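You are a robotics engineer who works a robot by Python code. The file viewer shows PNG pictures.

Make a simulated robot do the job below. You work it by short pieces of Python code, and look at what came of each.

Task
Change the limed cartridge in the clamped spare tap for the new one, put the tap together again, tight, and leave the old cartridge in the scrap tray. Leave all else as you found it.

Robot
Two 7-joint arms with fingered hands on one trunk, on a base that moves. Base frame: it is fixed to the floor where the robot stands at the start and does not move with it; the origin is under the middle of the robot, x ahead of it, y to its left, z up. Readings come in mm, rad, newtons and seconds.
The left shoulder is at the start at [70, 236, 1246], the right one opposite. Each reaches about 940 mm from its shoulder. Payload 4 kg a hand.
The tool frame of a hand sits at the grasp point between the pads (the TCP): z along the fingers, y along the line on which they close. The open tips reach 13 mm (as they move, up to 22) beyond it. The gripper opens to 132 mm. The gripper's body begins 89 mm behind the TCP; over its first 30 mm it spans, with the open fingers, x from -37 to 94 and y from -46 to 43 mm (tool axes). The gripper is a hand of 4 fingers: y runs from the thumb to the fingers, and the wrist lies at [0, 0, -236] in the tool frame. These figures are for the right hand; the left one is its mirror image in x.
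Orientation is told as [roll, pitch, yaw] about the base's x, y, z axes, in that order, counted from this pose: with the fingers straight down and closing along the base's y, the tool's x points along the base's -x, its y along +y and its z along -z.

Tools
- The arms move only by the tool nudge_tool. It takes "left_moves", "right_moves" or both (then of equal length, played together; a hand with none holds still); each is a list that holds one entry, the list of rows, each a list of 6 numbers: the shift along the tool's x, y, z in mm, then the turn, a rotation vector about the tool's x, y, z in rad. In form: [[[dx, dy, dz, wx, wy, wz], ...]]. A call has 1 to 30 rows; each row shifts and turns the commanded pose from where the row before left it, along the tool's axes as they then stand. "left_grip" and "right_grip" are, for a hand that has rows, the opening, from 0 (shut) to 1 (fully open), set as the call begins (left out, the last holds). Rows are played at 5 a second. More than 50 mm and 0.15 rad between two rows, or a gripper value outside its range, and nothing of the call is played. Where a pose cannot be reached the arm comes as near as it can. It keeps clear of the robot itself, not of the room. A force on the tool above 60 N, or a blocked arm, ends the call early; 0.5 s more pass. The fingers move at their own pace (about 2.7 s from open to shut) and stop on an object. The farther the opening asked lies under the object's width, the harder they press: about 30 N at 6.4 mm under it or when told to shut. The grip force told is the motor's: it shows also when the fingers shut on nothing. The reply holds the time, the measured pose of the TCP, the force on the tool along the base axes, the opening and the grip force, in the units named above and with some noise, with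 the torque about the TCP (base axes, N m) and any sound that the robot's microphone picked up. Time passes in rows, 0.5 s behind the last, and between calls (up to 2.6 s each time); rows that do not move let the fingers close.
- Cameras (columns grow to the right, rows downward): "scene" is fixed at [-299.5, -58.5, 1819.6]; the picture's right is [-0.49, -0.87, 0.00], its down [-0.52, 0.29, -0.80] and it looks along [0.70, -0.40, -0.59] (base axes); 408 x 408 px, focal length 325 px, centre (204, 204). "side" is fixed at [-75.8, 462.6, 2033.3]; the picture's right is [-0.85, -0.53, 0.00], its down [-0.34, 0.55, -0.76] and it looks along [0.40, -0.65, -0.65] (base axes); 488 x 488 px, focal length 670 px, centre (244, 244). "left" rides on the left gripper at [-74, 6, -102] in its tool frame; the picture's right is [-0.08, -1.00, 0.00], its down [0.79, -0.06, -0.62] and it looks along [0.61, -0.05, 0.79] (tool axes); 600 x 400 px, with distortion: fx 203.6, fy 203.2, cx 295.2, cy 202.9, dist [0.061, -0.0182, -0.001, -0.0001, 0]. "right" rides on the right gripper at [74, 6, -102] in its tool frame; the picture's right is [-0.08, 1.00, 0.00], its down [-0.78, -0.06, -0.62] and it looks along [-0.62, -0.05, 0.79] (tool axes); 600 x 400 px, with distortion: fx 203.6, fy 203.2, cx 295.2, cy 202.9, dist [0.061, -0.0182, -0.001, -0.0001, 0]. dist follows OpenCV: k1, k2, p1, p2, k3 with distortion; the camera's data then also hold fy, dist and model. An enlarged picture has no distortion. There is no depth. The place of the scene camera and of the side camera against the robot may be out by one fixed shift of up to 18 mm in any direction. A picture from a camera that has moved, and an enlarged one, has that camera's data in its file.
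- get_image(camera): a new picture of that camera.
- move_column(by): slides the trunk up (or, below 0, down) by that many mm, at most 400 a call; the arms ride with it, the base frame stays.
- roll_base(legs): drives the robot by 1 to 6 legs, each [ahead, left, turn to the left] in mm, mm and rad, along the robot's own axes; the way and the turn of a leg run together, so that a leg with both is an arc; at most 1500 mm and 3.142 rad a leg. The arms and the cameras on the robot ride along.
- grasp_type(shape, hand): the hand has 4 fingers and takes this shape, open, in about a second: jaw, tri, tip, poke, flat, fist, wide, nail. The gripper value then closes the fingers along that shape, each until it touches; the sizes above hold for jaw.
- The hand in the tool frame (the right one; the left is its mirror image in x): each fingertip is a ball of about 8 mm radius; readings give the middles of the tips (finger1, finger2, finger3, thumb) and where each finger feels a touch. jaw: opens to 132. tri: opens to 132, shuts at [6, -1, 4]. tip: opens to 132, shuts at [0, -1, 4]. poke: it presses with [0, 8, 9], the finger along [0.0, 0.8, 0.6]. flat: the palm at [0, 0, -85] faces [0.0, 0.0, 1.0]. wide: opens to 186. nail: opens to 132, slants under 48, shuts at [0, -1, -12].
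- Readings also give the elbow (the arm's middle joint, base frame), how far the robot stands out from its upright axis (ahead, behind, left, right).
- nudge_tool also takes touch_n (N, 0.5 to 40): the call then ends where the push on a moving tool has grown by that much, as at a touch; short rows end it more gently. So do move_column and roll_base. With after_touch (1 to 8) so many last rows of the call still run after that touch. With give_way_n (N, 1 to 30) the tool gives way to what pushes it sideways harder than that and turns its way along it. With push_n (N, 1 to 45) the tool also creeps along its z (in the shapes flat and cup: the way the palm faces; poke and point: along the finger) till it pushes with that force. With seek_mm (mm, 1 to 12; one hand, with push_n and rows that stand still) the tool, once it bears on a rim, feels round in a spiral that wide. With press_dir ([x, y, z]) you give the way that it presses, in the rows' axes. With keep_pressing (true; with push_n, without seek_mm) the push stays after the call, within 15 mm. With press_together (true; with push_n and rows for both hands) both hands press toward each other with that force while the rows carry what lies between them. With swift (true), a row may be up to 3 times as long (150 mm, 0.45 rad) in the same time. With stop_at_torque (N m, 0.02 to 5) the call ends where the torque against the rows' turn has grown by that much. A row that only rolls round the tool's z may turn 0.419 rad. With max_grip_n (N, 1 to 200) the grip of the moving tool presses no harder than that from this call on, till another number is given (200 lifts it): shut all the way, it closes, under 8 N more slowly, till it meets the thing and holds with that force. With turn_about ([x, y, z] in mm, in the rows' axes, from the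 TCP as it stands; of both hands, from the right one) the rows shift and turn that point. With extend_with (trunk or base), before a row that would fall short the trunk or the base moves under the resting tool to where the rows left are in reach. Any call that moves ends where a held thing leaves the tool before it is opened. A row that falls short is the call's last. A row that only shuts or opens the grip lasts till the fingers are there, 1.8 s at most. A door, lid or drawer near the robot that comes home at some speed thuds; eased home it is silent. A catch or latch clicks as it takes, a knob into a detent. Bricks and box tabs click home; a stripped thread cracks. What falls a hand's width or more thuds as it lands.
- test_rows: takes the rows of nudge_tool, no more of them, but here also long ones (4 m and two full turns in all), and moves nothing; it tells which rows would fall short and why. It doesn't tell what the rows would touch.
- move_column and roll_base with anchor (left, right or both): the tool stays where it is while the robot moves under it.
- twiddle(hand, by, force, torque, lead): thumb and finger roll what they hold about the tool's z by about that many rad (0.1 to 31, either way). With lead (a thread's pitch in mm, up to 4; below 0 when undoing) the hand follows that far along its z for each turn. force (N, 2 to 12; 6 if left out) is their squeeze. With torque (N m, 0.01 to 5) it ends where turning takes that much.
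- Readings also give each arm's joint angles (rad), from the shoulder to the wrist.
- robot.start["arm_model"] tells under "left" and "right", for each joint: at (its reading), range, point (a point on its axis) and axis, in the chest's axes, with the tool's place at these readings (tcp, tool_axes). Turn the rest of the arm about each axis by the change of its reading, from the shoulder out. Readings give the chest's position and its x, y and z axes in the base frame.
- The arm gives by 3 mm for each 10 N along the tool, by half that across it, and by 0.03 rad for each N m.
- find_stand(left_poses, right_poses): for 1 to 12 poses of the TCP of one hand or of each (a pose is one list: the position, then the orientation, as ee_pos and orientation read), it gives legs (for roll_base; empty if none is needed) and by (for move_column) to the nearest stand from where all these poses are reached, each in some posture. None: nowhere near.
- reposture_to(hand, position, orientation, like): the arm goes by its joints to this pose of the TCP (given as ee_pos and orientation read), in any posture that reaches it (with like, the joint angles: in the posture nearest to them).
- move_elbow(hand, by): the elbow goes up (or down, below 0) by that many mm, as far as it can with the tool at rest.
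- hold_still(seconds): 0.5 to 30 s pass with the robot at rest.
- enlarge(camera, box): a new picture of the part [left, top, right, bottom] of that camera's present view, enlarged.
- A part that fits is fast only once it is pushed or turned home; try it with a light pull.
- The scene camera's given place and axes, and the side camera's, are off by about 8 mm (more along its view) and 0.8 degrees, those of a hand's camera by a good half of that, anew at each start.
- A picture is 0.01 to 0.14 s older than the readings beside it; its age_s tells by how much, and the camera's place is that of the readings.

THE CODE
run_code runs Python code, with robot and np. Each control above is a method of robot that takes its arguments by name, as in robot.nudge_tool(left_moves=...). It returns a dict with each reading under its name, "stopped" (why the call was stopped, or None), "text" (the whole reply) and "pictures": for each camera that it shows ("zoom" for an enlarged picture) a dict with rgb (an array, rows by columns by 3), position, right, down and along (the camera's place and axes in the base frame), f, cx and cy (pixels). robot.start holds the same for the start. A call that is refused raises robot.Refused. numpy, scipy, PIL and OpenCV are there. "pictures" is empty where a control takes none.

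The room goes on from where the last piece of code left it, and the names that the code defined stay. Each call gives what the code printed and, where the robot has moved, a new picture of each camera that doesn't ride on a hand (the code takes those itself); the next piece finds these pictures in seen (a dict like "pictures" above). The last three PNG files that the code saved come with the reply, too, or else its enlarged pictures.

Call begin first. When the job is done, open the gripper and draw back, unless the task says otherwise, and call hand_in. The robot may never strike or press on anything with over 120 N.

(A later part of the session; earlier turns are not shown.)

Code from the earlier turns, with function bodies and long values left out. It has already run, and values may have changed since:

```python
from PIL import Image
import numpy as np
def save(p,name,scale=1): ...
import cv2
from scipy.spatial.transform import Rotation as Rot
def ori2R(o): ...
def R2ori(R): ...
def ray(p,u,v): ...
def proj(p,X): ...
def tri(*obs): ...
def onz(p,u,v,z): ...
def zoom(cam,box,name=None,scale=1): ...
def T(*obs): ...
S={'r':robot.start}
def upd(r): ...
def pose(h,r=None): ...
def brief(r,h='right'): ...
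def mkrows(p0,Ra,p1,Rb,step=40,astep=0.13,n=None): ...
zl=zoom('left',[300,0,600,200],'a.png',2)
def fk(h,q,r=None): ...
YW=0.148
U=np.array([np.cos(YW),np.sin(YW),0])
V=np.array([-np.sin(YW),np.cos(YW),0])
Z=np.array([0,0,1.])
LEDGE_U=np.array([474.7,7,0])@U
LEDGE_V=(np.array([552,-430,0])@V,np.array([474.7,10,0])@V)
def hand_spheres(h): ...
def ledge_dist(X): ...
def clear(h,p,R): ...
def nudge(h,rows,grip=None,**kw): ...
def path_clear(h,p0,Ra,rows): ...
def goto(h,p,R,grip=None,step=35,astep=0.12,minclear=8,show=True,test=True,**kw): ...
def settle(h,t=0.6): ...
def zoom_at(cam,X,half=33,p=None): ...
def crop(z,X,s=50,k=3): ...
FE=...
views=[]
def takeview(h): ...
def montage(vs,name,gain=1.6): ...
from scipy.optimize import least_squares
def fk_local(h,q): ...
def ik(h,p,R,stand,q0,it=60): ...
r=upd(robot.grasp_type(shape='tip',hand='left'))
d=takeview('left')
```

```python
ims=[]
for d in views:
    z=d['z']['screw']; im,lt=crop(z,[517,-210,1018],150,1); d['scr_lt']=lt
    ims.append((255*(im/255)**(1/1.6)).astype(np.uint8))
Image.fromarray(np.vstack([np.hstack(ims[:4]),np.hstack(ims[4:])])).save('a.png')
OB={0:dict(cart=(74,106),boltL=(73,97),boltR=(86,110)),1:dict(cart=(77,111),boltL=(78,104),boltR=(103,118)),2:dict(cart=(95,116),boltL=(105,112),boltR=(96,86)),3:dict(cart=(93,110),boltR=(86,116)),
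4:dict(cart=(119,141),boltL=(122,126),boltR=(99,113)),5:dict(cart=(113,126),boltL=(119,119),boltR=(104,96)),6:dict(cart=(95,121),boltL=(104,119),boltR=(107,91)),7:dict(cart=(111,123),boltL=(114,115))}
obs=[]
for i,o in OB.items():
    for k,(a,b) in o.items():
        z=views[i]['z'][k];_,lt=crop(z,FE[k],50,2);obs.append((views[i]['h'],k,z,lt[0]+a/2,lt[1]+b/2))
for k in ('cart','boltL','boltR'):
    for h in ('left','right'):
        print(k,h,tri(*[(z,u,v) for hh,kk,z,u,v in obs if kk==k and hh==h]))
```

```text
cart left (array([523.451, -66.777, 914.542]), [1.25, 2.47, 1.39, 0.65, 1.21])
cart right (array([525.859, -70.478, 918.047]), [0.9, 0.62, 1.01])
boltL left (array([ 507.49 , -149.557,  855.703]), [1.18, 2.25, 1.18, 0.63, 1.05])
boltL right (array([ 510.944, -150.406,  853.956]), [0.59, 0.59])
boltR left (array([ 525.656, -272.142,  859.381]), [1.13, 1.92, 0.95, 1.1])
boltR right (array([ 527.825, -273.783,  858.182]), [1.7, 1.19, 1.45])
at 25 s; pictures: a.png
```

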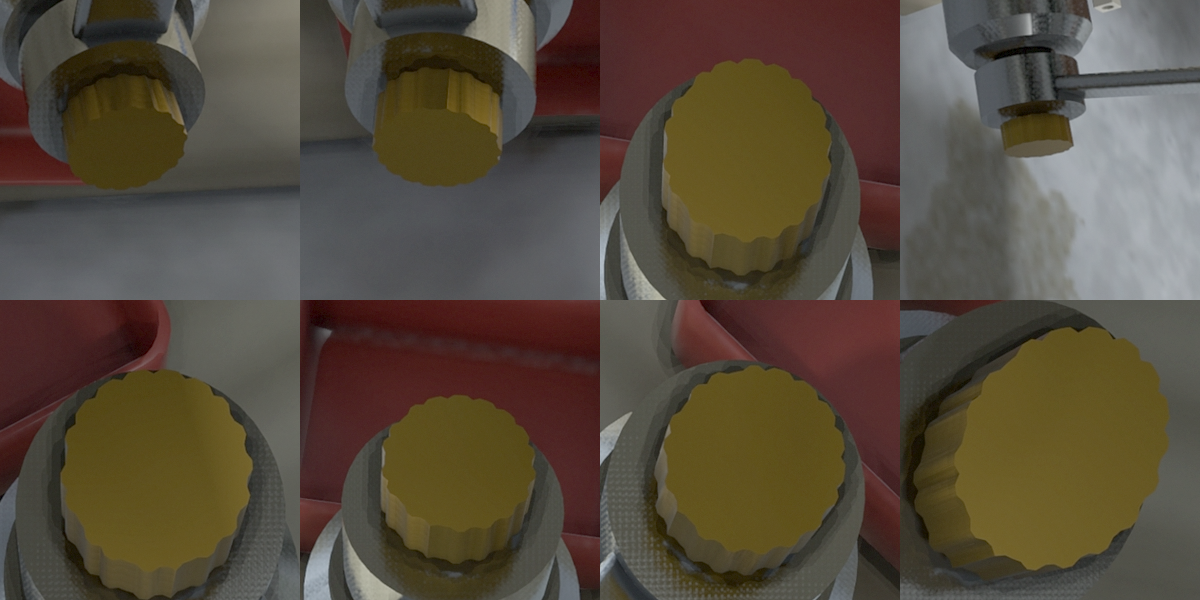

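```python
BB={0:(67,188,110,190),1:(73,202,108,186),2:(64,231,59,240),3:(106,174,140,157),4:(62,253,70,271),5:(83,235,95,228),6:(65,246,65,255),7:(55,269,26,269)}
def corr(p,c):
    B=np.array([p['right'],p['down'],p['along']],float).T
    uu,_,vv=np.linalg.svd(B);B=uu@vv
    q=dict(p);q['position']=np.array(p['position'])+B@c[:3];B2=B@Rot.from_rotvec(c[3:]).as_matrix()
    q['right'],q['down'],q['along']=B2.T;return q
def projN(p,X):
    d=np.atleast_2d(X)-p['position'];w=d@p['along'];x=d@p['right']/w;y=d@p['down']/w
    if p.get('dist') is not None and np.any(p['dist']):
        k1,k2,p1,p2,k3=p['dist']; r2=x*x+y*y; s=1+k1*r2+k2*r2*r2+k3*r2**3
        x,y=x*s+2*p1*x*y+p2*(r2+2*x*x), y*s+p1*(r2+2*y*y)+2*p2*x*y
    return np.c_[p['cx']+p['f']*x,p['cy']+p.get('fy',p['f'])*y]
def circ(c,r,n=72):
    a=np.linspace(0,2*np.pi,n);return np.array(c)+r*np.c_[np.cos(a),np.sin(a),0*a]
keys=['cart','boltL','boltR']
def resid(x):
    C={'left':x[:6],'right':x[6:12]};P=dict(zip(keys,x[12:21].reshape(3,3)));sc=x[21:24];rr=x[24];out=[]
    for h,k,z,u,v in obs: out+=list((projN(corr(z,C[h]),P[k])[0]-[u,v])/2.0)
    for i,b in BB.items():
        d=views[i];q=projN(corr(d['z']['screw'],C[d['h']]),circ(sc,rr))-d['scr_lt']
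        out+=list((np.array([q[:,0].min(),q[:,0].max(),q[:,1].min(),q[:,1].max()])-b)/3.0)
    for h in C: out+=list(C[h][:3]/3)+list(C[h][3:]/0.006)
    return np.array(out)
x0=np.r_[np.zeros(12),FE['cart'],FE['boltL'],FE['boltR'],517,-210,1018,12]
sol=least_squares(resid,x0);x=sol.x
cov=np.linalg.inv(sol.jac.T@sol.jac);sd=np.sqrt(np.diag(cov))
print('left',x[:6],sd[:6]);print('right',x[6:12],sd[6:12]);print(x[12:21].reshape(3,3),x[21:],sd[12:]);print(np.round(sol.fun,1))
CAL={'left':x[:6],'right':x[6:12]}
```

```text
left [-2.132 -3.486  0.858 -0.007 -0.003  0.011] [0.616 0.549 0.584 0.002 0.002 0.002]
right [ 4.933 -0.293 -2.84   0.    -0.004 -0.001] [0.794 0.846 0.781 0.002 0.002 0.002]
[[ 524.277  -66.63   917.161]
 [ 507.8   -147.655  856.756]
 [ 525.756 -270.297  857.065]] [ 517.036 -208.891 1017.201   12.275] [0.409 0.479 0.981 0.43  0.365 1.241 0.405 0.395 1.068 0.321 0.274 0.629
 0.09 ]
[-0.4  0.3  0.3  1.1  2.3  0.5 -2.1 -0.2 -1.1 -0.3 -0.8 -0.7  0.9  1.7
  0.6  1.4  0.6  1.4 -0.3 -0.3  0.7 -0.6  0.3 -1.3 -0.2 -0.9 -0.4 -1.7
 -0.8  0.3 -0.2  0.7  0.3  0.7 -0.4 -2.5  0.2 -1.4  0.6 -0.9 -1.3  0.8
 -1.   0.4  2.3  1.2 -0.6  0.1 -0.1 -0.7  0.1  0.2  1.4  1.6  2.2  2.4
 -0.2  0.1  0.   0.3 -0.9 -1.2 -1.6 -1.4 -1.5 -0.6  0.1  1.1  1.1  1.3
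 -1.  -1.6  0.  -0.1  1.   0.4 -0.7 -1.2  0.3 -1.1 -0.6  1.8  1.6 -0.1
 -0.9  0.1 -0.6 -0.2]
at 25 s; pictures: none, as the robot has not moved
```

```python
TAP=np.array([517.0,-208.9,0])
def cam(h): return corr(robot.get_image(camera=h)['pictures'][h],CAL[h])
def zoomc(h,X,half=33):
    z=zoom_at(h,X,half)
    return corr(z,CAL[h]) if h in CAL else z
def obs_pose(campos,yaw,tilt):
    R=ori2R([0,-tilt,yaw]);return np.array(campos)-R@np.array([74,6,-102.]),R
goto('left',[420,-120,1080],[0,-0.55,YW])
for yw in (1.1,1.3,1.45,1.57):
  for tl in (0.6,0.8,1.0):
    dirn=np.array([np.cos(YW+yw),np.sin(YW+yw),0])
    p_,R_=obs_pose(TAP-dirn*280+[0,0,1000],YW+yw,tl)
    tx=robot.test_rows(right_moves=[mkrows(*pose('right'),p_,R_)])['text']
    print(yw,tl,p_,round(clear('right',p_,R_)),tx[:120].replace('\n',' '))
```

```text
t: 26.6 | ee_pos: [420.7, -119.2, 1080.6] | orientation: [0.002, -0.548, 0.145] | force: [0.6, 0.5, 0.0] | ft_torque: [0.02, 0.02, 0.0] | width: 132.0 | grasp_force: 0.0 | stopped: None
    left joints allow a turn about the tool's z of : [1.571, -4.538]
1.1 0.6 [ 471.513 -363.803  957.599] 80 every row is in reach right fingertips at the last pose, as now bent (base frame): [[366.0, -355.0, 955.0], [402.0, -338
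1.1 0.8 [ 473.434 -358.057  982.02 ] 95 every row is in reach right fingertips at the last pose, as now bent (base frame): [[368.0, -349.0, 974.0], [404.0, -331
1.1 1.0 [ 473.779 -357.027 1007.158] 97 every row is in reach right fingertips at the last pose, as now bent (base frame): [[369.0, -345.0, 994.0], [404.0, -329
1.3 0.6 [ 503.194 -369.752  957.599] 46 every row is in reach right fingertips at the last pose, as now bent (base frame): [[398.0, -383.0, 955.0], [430.0, -358
1.3 0.8 [ 503.936 -363.739  982.02 ] 70 every row is in reach right fingertips at the last pose, as now bent (base frame): [[398.0, -375.0, 975.0], [431.0, -351
1.3 1.0 [ 504.069 -362.661 1007.158] 65 every row is in reach right fingertips at the last pose, as now bent (base frame): [[399.0, -372.0, 995.0], [431.0, -349
1.45 0.6 [ 527.386 -370.009  957.599] 32 every row is in reach right fingertips at the last pose, as now bent (base frame): [[425.0, -399.0, 955.0], [453.0, -369
1.45 0.8 [ 527.221 -363.953  982.02 ] 60 every row is in reach right fingertips at the last pose, as now bent (base frame): [[424.0, -391.0, 975.0], [453.0, -362
1.45 1.0 [ 527.192 -362.867 1007.158] 53 every row is in reach right fingertips at the last pose, as now bent (base frame): [[424.0, -388.0, 995.0], [453.0, -360
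1.57 0.6 [ 546.598 -367.607  957.599] 31 every row is in reach right fingertips at the last pose, as now bent (base frame): [[448.0, -408.0, 955.0], [473.0, -376
1.57 0.8 [ 545.709 -361.614  982.02 ] 59 every row is in reach right fingertips at the last pose, as now bent (base frame): [[447.0, -401.0, 975.0], [472.0, -369
1.57 1.0 [ 545.55  -360.54  1007.158] 52 every row is in reach right fingertips at the last pose, as now bent (base frame): [[446.0, -398.0, 995.0], [471.0, -367
at 27 s; pictures: scene, side
```

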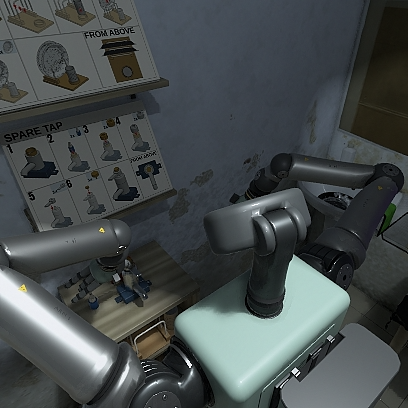

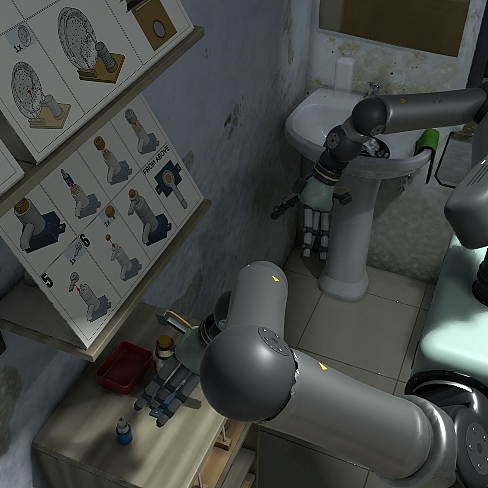

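```python
def dirn(yw): return np.array([np.cos(YW+yw),np.sin(YW+yw),0])
def arm_clear(h):
    P,_=fk(h,S['r'][h+'_joint angles']);pts=[P[5],P[4]]+[P[4]+(P[3]-P[4])*t for t in (0.25,0.5,0.75,1)]
    return round(min(ledge_dist(p)-55 for p in pts))
OBS=obs_pose(TAP-dirn(1.3)*280+[0,0,1000],YW+1.3,0.8)
r=goto('right',OBS[0]-dirn(1.3)*80,OBS[1]);print(arm_clear('right'))
r=goto('right',*OBS);print(arm_clear('right'),r['right_joint angles']);settle('right')
def savez(z,name,k=2,gain=1.5,flip=False,draw=None):
    im=(255*(z['rgb']/255)**(1/gain)).astype(np.uint8)
    im=np.array(Image.fromarray(im).resize((im.shape[1]*k,im.shape[0]*k),Image.LANCZOS))
    for pts,col in (draw or []):
        q=projN(z,np.array(pts,float))*k
        if len(q)==1: cv2.drawMarker(im,tuple(np.round(q[0]).astype(int).tolist()),col,cv2.MARKER_CROSS,14,1)
        else: cv2.polylines(im,[np.round(q*16).astype(np.int32)],False,col,1,cv2.LINE_AA,4)
    if flip: im=im[::-1,::-1]
    Image.fromarray(im).save(name)
def onplane(z,u,v,P0,n):
    o,d=ray(z,u,v);return o+d*((np.array(P0)-o)@n)/(d@n)
def side_pt(z,u,v,k=2,flip=True,axis=None):
    # point in the vertical plane through the axis, facing the camera -> (lateral offset, z)
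    axis=TAP if axis is None else np.array(axis,float)
    H,W=z['rgb'].shape[:2];u,v=u/k,v/k
    if flip: u,v=W-u,H-v
    n=axis-z['position'];n[2]=0;n/=np.linalg.norm(n);X=onplane(z,u,v,axis,n)
    return np.round([(X-axis)@np.array([n[1],-n[0],0]),X[2]],1)
zA=zoomc('right',TAP+[0,0,985],33);savez(zA,'a.png',flip=True)
zB=zoomc('right',TAP+[0,0,940],80);savez(zB,'b.png',flip=True)
savez(cam('right'),'c.png',flip=True)
```

```text
t: 28.2 | ee_pos: [493.5, -445.3, 984.2] | orientation: [-0.01, -0.796, 1.453] | force: [0.0, -0.3, 0.2] | ft_torque: [-0.02, -0.03, -0.03] | width: 131.7 | grasp_force: 0.0 | stopped: None
    right joints allow a turn about the tool's z of : [3.316, -2.967]
142
t: 29.4 | ee_pos: [504.1, -362.3, 984.1] | orientation: [-0.003, -0.8, 1.452] | force: [0.0, -0.3, -0.1] | ft_torque: [0.01, 0.03, -0.02] | width: 131.7 | grasp_force: 0.0 | stopped: None
    right joints allow a turn about the tool's z of : [3.142, -2.967]
69 [-1.054, 2.332, 0.67, 1.88, -0.175, 0.367, -0.105]
at 30 s; pictures: scene, side, a.png, b.png, c.png
```

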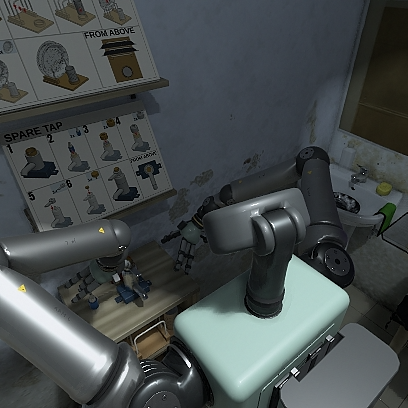

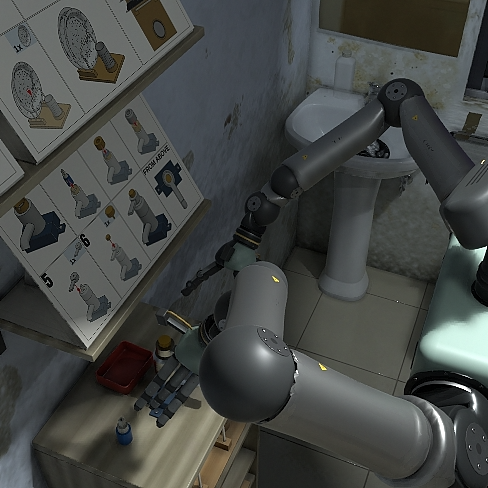

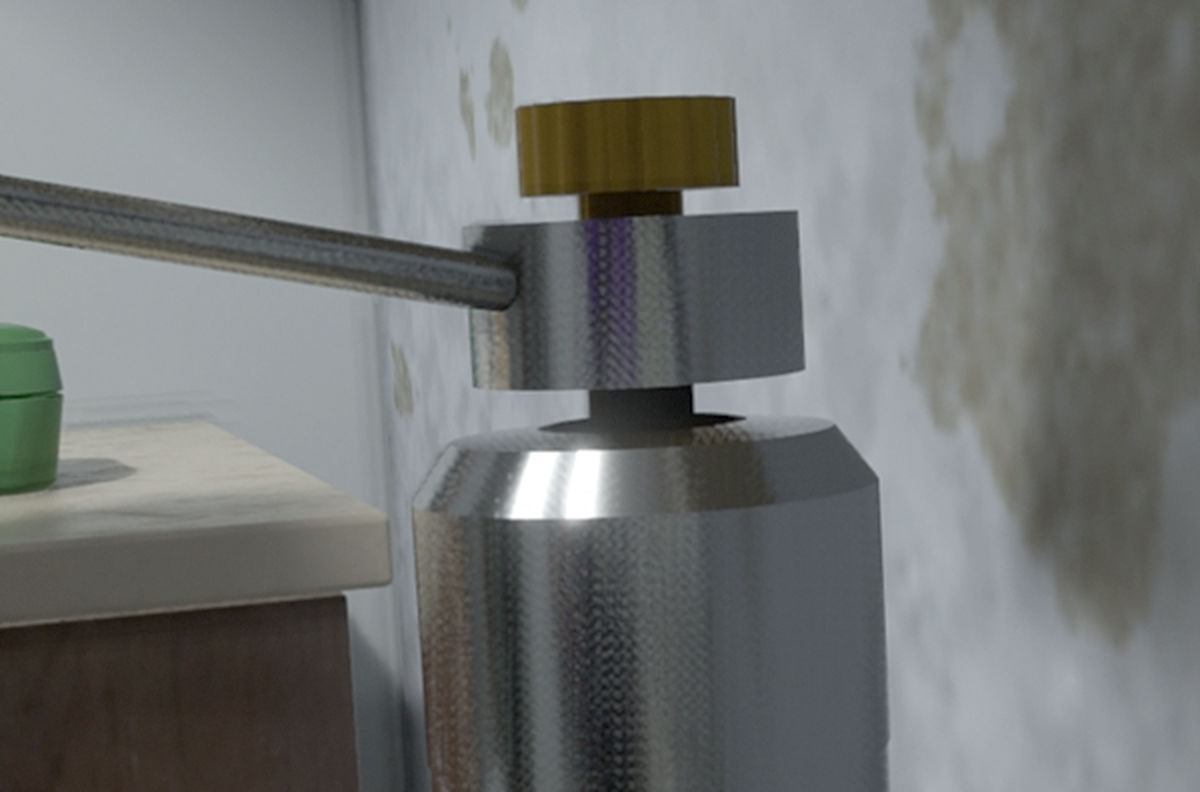

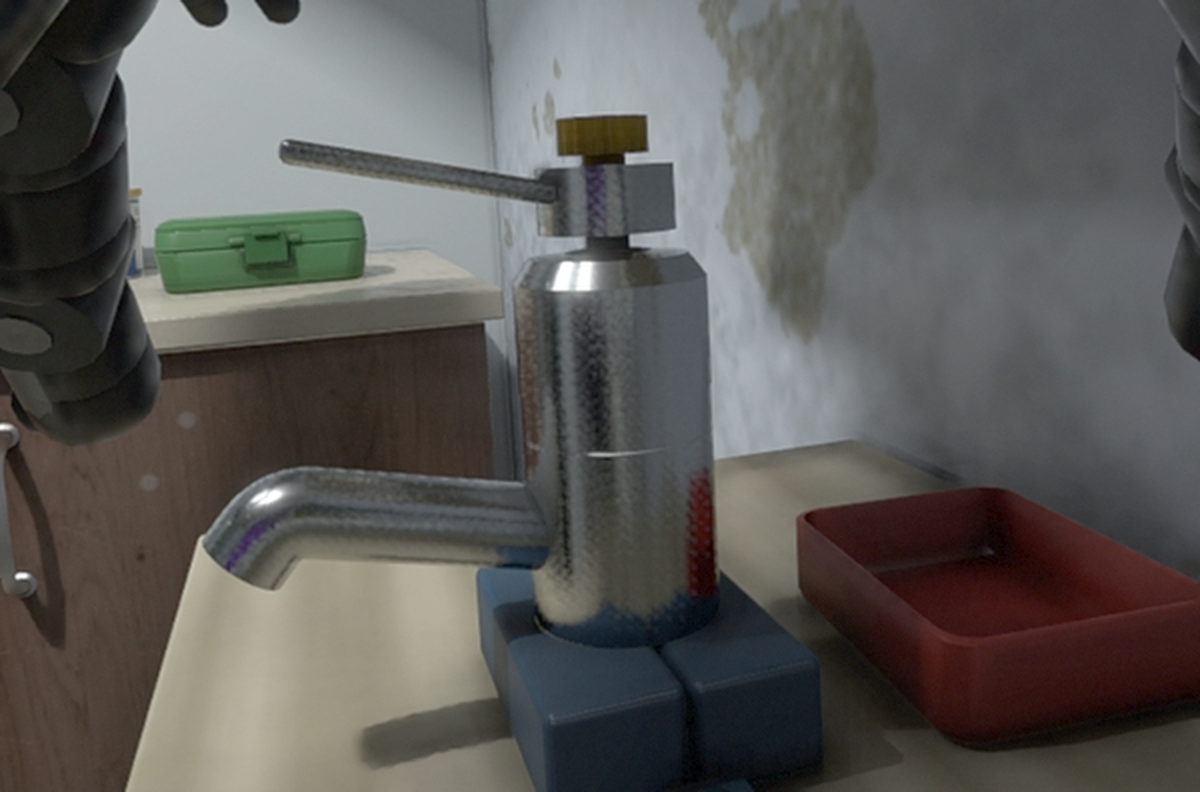

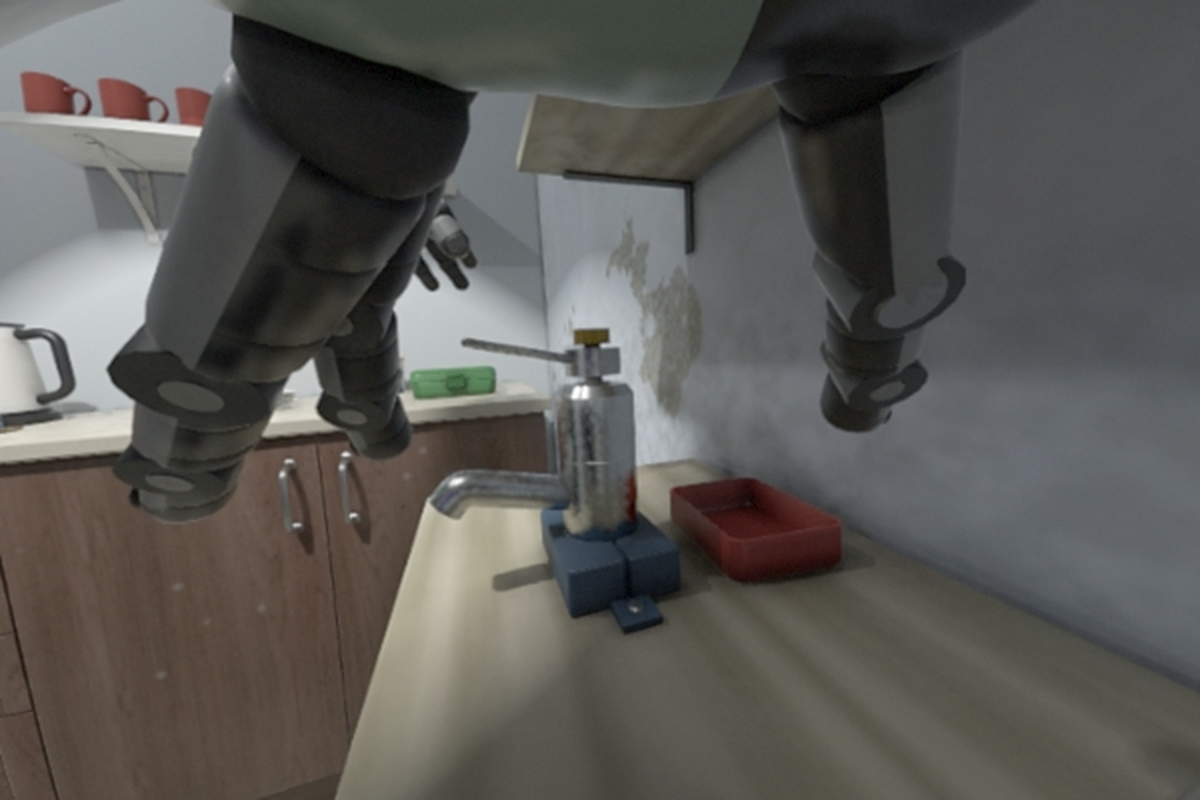

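```python
for n,uv in dict(scrTL=(516,106),scrTR=(736,97),scrBL=(521,196),scrBR=(739,186),colL=(581,219),colR=(683,214),hubTL=(463,226),hubTR=(798,211),hubBL=(472,386),hubBR=(805,369),stemL=(589,400),stemR=(692,400),shTL=(451,443),shTR=(834,423),shSL=(413,503),shSR=(878,478)).items():
    print(n,side_pt(zA,*uv))
for n,uv in dict(seamL=(524,446),seamR=(714,432),baseL=(537,617),baseR=(719,600),levtip=(280,150)).items():
    print(n,side_pt(zB,*uv))
pf=cam('right')
print('ledge bottom left corner',tri((pf,600-518/2,400-170/2),(corr(zl,CAL['left']),440/2,325/2)))
zC=zoomc('right',[524.3,-66.6,885],33);savez(zC,'a.png',flip=True)
savez(views[7]['z']['cart'],'b.png')
savez(views[1]['z']['cart'],'c.png',flip=True)
```

```text
scrTL [ -10.5 1017.9]
scrTR [  14.6 1017.7]
scrBL [ -10.5 1007.7]
scrBR [  14.5 1007.6]
colL [  -3.8 1004.7]
colR [   7.9 1004.7]
hubTL [ -17.3 1004.6]
hubTR [  21.1 1004.4]
hubBL [-17.5 986.3]
hubBR [ 21.  986.2]
stemL [ -4.1 984. ]
stemR [  7.7 983.3]
shTL [-20.3 979.9]
shTR [ 24.1 979.7]
shSL [-25.1 973.2]
shSR [ 28.9 973. ]
seamL [-25.  927.3]
seamR [ 28.9 927.9]
baseL [-24.6 876.9]
baseR [ 28.1 878.1]
levtip [ -85.3 1013.3]
ledge bottom left corner (array([ 476.896,   14.728, 1210.534]), [0.19, 0.19])
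at 30 s; pictures: a.png, b.png, c.png
```

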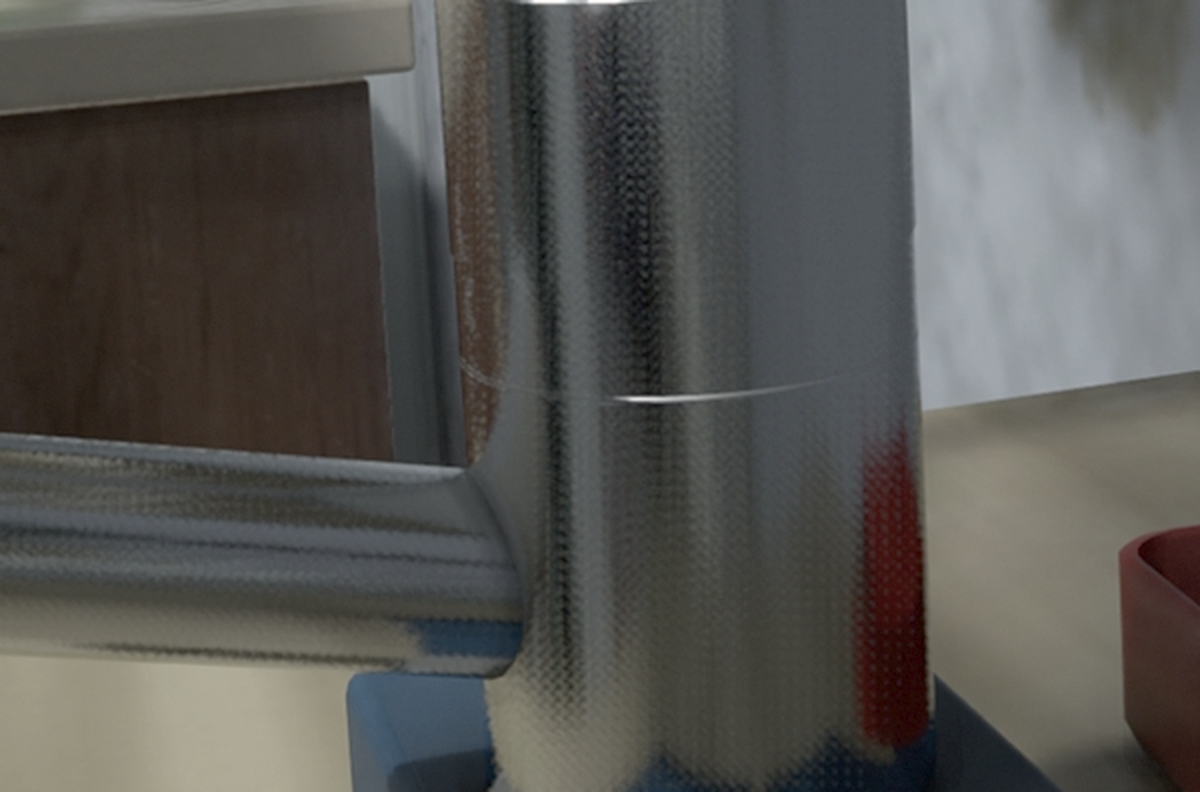

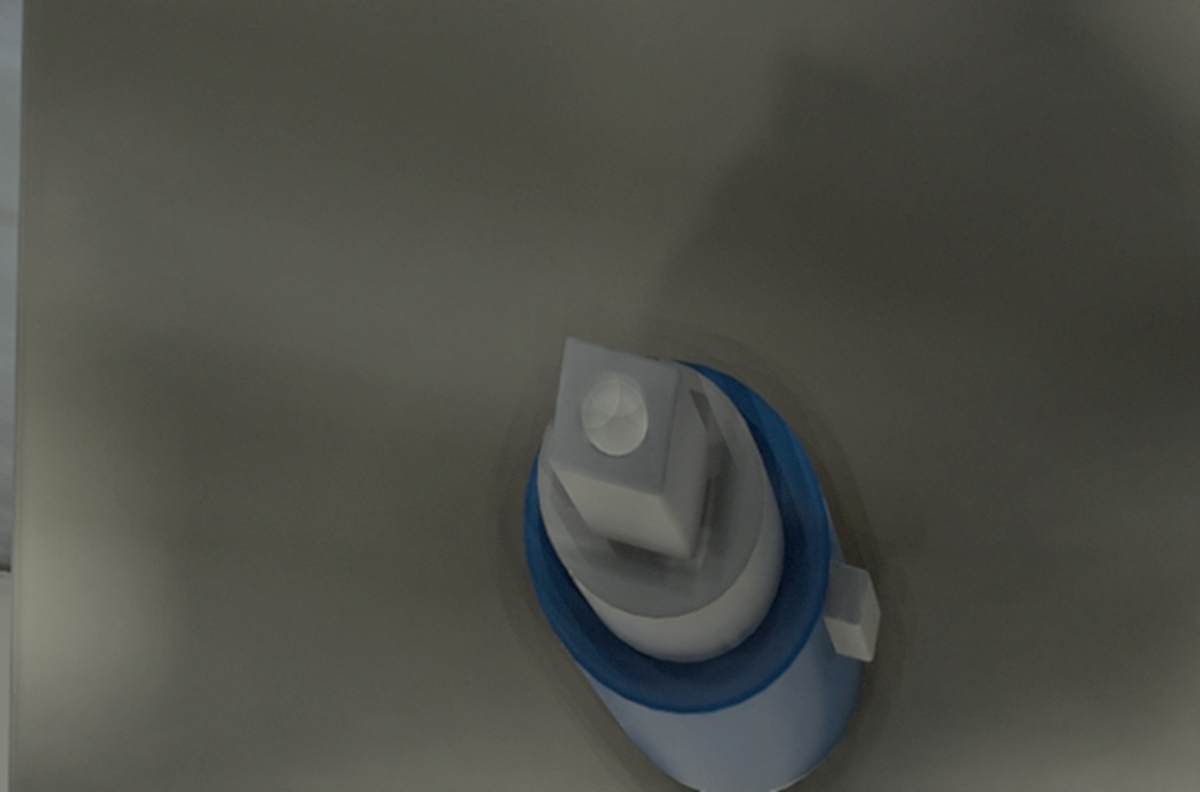

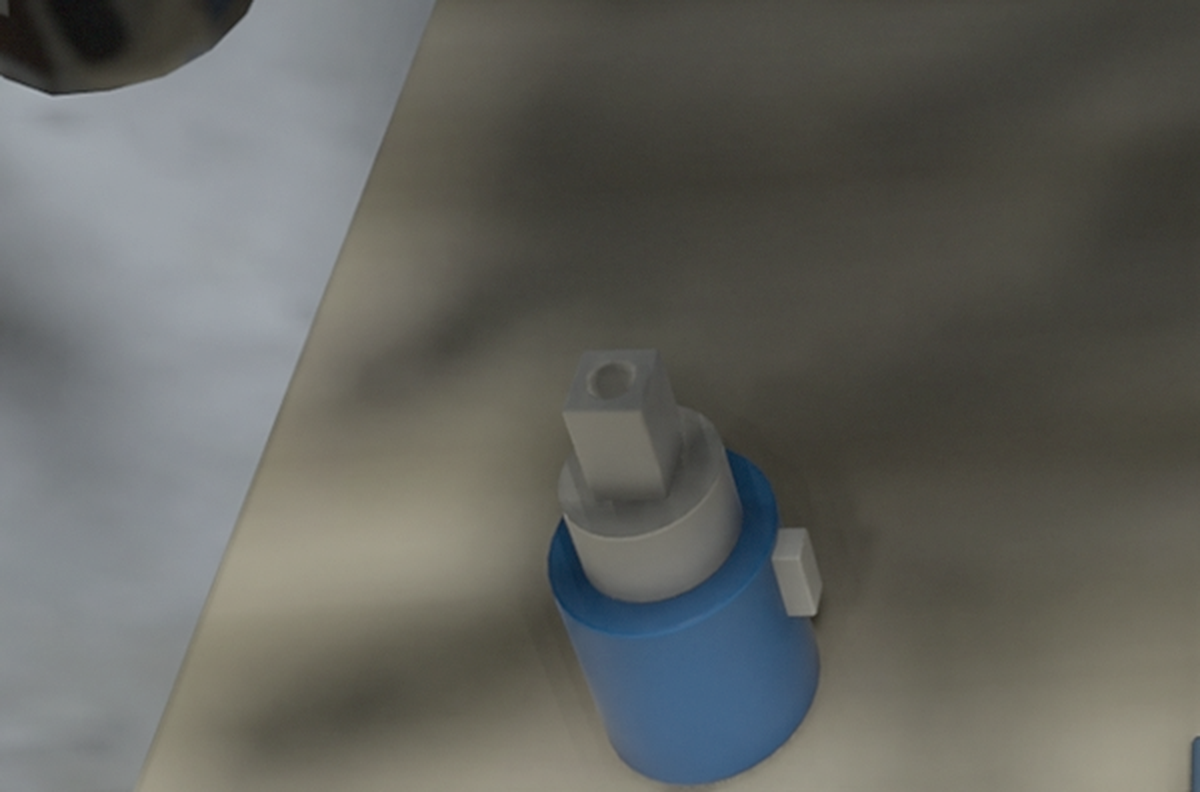

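```python
views.append({'h':'right','z':{'screw':zoom_at('right',TAP+[0,0,985],33)},'scr_lt':(0,0)})
savez(views[-1]['z']['screw'],'a.png',flip=True)
zz=views[-1]['z']['screw'];print(zz['cx'],zA['cx'],zz['cy'],zA['cy'])
for g in (0.45,0.3,0.19,0.1):
    r=nudge('left',[[0]*6]*3,g); r=settle('left',0.8)
    print(g,r['left_width'],r['left_fingertips'],r['left_grasp_force'],r['t'])
savez(cam('left'),'b.png')
```

```text
233.0 233.0 149.4 149.4
0.45 59.4 [[-23.2, 102.3, -12.3], [0.3, 36.6, 4.3], [22.2, 102.2, -10.8], [-0.3, -39.9, 4.2]] 0.0 33.8
0.3 38.6 [[-22.5, 101.4, -13.0], [0.1, 26.8, 5.8], [22.5, 101.2, -12.2], [0.3, -29.1, 4.7]] 0.0 36.0
0.19 25.2 [[-22.7, 103.4, -12.5], [-0.1, 20.5, 5.7], [22.7, 102.5, -12.7], [-0.7, -22.4, 3.4]] 0.0 38.3
0.1 12.4 [[-22.5, 101.6, -9.5], [0.5, 15.1, 5.3], [23.1, 100.9, -10.2], [0.0, -15.7, 4.6]] 0.0 40.6
at 41 s; pictures: scene, side, a.png, b.png
```

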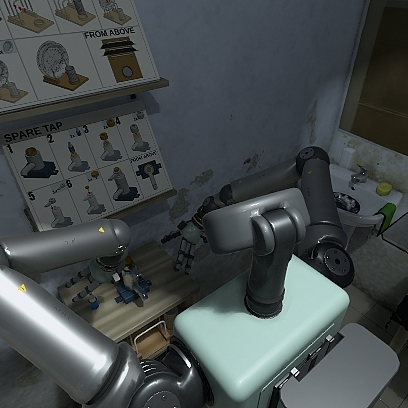

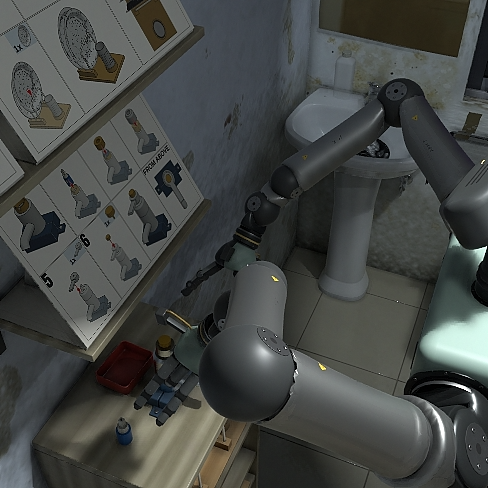

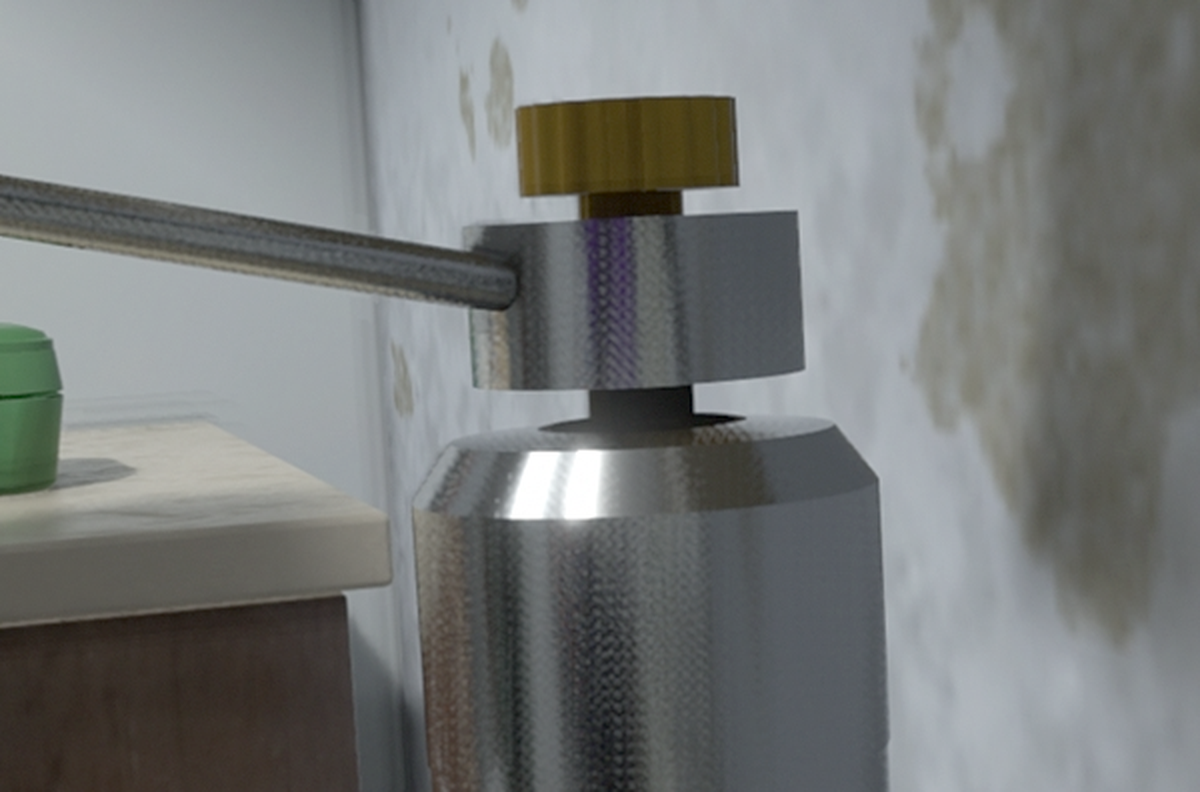

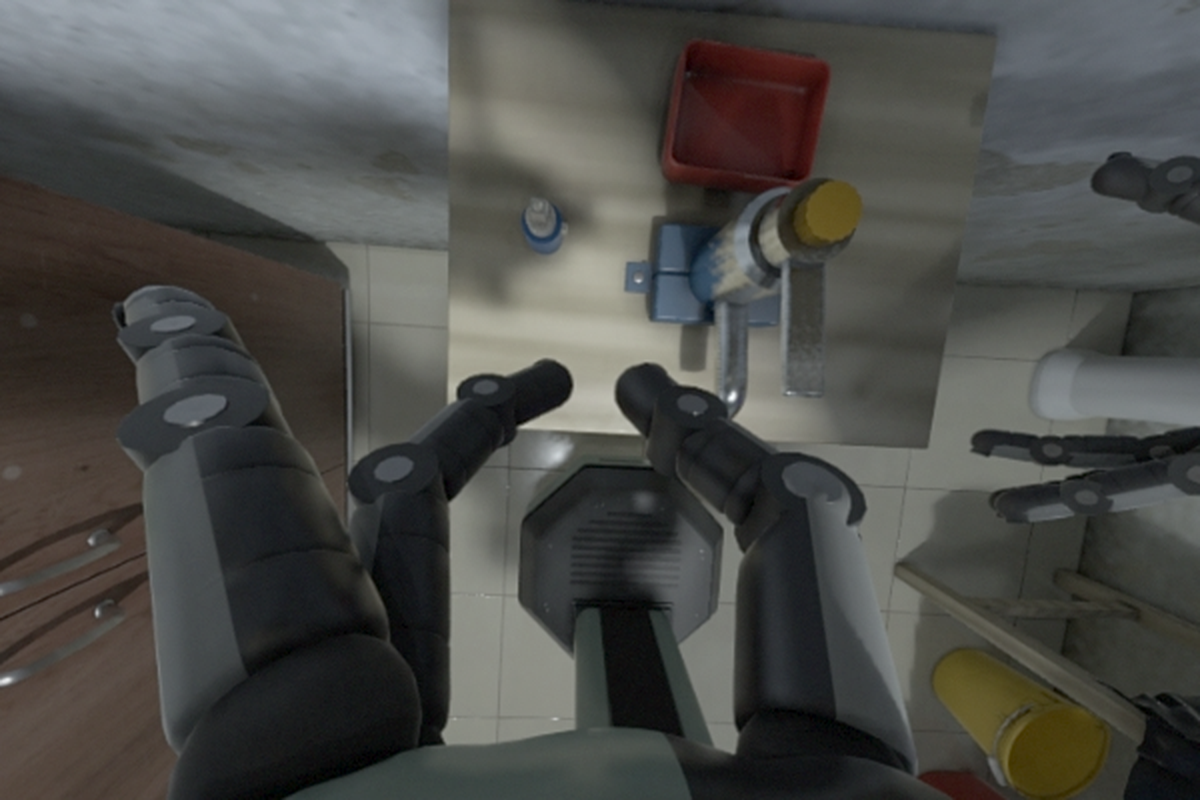

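```python
BB[8]=(600-736/2,600-516/2,396-106/2,396-97/2)
sol=least_squares(resid,x);x=sol.x
cov=np.linalg.inv(sol.jac.T@sol.jac);sd=np.sqrt(np.diag(cov))
print('left',x[:6]);print('right',x[6:12]);print(x[12:21].reshape(3,3),x[21:]);print(np.round(sol.fun,1))
CAL={'left':x[:6],'right':x[6:12]}
PIN=np.array([0,0,4.7])
def sph(z,c,r):
    d=np.array(c)-z['position'];d/=np.linalg.norm(d);a=np.cross(d,[0.3,0.2,1]);a/=np.linalg.norm(a);b=np.cross(d,a)
    t=np.linspace(0,2*np.pi,50)[:,None];return c+r*(np.cos(t)*a+np.sin(t)*b)
ft=np.mean([settle('left',0.5)['left_fingertips'] for i in range(4)],0);print(ft)
p,R=pose('left');z=zoomc('left',p+R@PIN,33)
savez(z,'a.png',gain=2.2,draw=[(sph(z,p+R@ft[1],8),(255,0,0)),(sph(z,p+R@ft[3],9.5),(255,0,0)),([p+R@PIN],(0,255,0))])
```

```text
left [-2.428 -3.821  0.663 -0.008 -0.003  0.01 ]
right [ 5.971 -0.411 -2.633 -0.    -0.005 -0.003]
[[ 524.428  -66.29   916.727]
 [ 507.885 -147.526  856.622]
 [ 525.889 -270.197  857.092]] [ 517.304 -208.623 1017.177   12.29 ]
[-0.2  0.6  0.4  1.2  2.2  0.6 -2.2 -0.4 -1.3 -0.5 -1.  -0.9  0.9  1.7
  0.7  1.4  0.6  1.4 -0.2 -0.3  0.6 -0.4  0.2 -1.1 -0.3 -0.8 -0.5 -1.6
 -0.9  0.4 -0.3  0.6  0.1  0.6  0.  -2.5  0.3 -1.5  0.7 -0.9 -1.3  0.8
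 -0.9  0.5  1.8  0.7 -0.1  0.6 -0.7 -1.2  0.3  0.4  1.3  1.7  2.   2.2
 -0.6 -0.2  0.3  0.6 -1.3 -1.5 -1.3 -1.  -1.6 -0.7 -0.   1.   1.5  1.8
 -1.3 -1.8 -0.  -0.1  1.   0.4  2.   1.3 -1.4 -0.4 -0.8 -1.3  0.2 -1.3
 -0.4  1.7  2.  -0.1 -0.9 -0.  -0.9 -0.5]
[[-22.5 101.6  -9.5]
 [  0.5  15.1   5.3]
 [ 23.1 100.9 -10.2]
 [  0.  -15.7   4.6]]
at 43 s; pictures: scene, side, a.png
```

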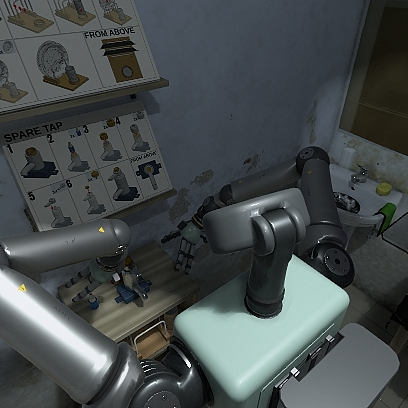

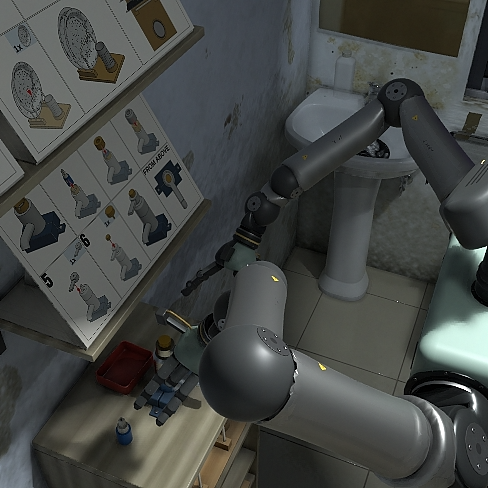

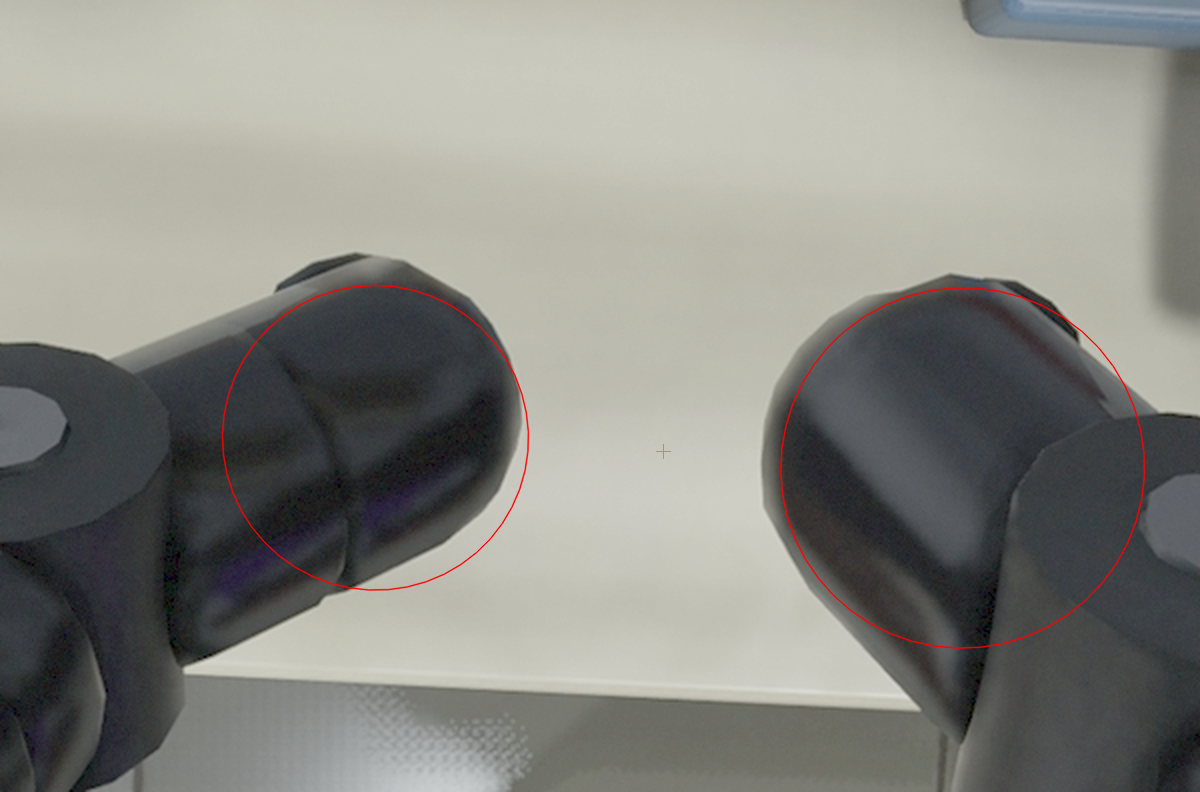

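```python
TAP=np.array([517.3,-208.7,0]);TILT=0.55
def ledge_dist(X):
    u,v,z=X@U,X@V,X[2]
    dv=max(LEDGE_V[0]-v,0,v-LEDGE_V[1]-6)
    d1=np.linalg.norm([max(LEDGE_U-u,0),dv,max(1206-z,0,z-1230)])
    a=np.array([LEDGE_U+10,1230]);b=np.array([LEDGE_U+150,1470]);w=np.array([u,z]);t=np.clip((w-a)@(b-a)/((b-a)@(b-a)),0,1)
    return min(d1,np.hypot(np.linalg.norm(w-a-t*(b-a)),dv))
def PP(c,yw,tilt=None):
    R=ori2R([0,-(TILT if tilt is None else tilt),YW+yw]);return np.array(c,float)-R@PIN,R
def pin(r=None):
    p,R=pose('left',r);return p+R@PIN
def uvz(X): 
    d=np.array(X)-TAP;return np.round([d@U,d@V,d[2]],2)
def at(u,v,z): return TAP+u*U+v*V+z*Z
def st(r=None,tag=''):
    r=r or S['r'];f=np.array(r['left_force']);t=np.array(r['left_ft_torque']);o=r['left_orientation']
    print(tag,'pin',uvz(pin(r)),'ori',np.round([o[0],o[1],o[2]-YW],3),'F',np.round([f@U,f@V,f[2]],1),'T',np.round([t@U,t@V,t[2]],2),'w',r['left_width'],'g',r['left_grasp_force'],'|',r['stopped'] or '',
      {k:v for k,v in r.items() if k not in robot.start and 'allow a turn' not in k} or '')
def fine(c,yw,tilt=None,n=3,tol=0.35):
    p,R=PP(c,yw,tilt)
    for i in range(n):
        r=settle('left',0.6);p0,Ra=pose('left')
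        if np.linalg.norm(p0+Ra@PIN-c)<tol and Rot.from_matrix(Ra.T@R).magnitude()<0.006: break
        nudge('left',mkrows(p0,Ra,p,R))
    else: r=settle('left',0.6)
    return r
def mv(c,yw,tilt=None,grip=None,prec=False,**kw):
    r=goto('left',*PP(c,yw,tilt),grip=grip,show=False,**kw)
    if prec and not r['stopped']: r=fine(np.array(c,float),yw,tilt)
    st(r);return r
mv(at(-70,0,1050),0,grip=0.36)
mv(at(0,0,1035),0,step=20)
mv(at(0,0,1014),0,step=8,prec=True)
def look(name1='a.png',name2='b.png',zc=None,half=33,draw=None):
    c=pin() if zc is None else zc
    zl_=zoomc('left',c,half);zr_=zoomc('right',c,33)
    dr=[([pin()],(0,255,0))]+(draw or [])
    savez(zl_,name1,gain=1.8,draw=dr);savez(zr_,name2,gain=1.8,flip=True,draw=dr);return zl_,zr_
zl_,zr_=look(draw=[(circ(at(0,0,1017.3),12.3),(255,0,0))])
```

```text
pin [ -68.75   -2.32 1050.6 ] ori [ 0.001 -0.554  0.001] F [ 0.2  0.2 -0.2] T [-0.04 -0.    0.01] w 46.4 g 0.1 |  
 pin [  -0.11   -0.31 1033.9 ] ori [ 0.003 -0.552 -0.001] F [ 0.7 -0.  -0.6] T [0.   0.   0.02] w 46.5 g 0.0 |  
 pin [  -1.93   -0.83 1015.49] ori [ 0.008 -0.547 -0.003] F [ 0.3  0.5 -0.3] T [-0.   -0.03 -0.01] w 46.5 g 0.0 |  {'left_mean force': [-0.18, -0.44, -0.08], 'right_mean force': [0.38, -0.12, -0.03]}
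at 51 s; pictures: scene, side, a.png, b.png
```

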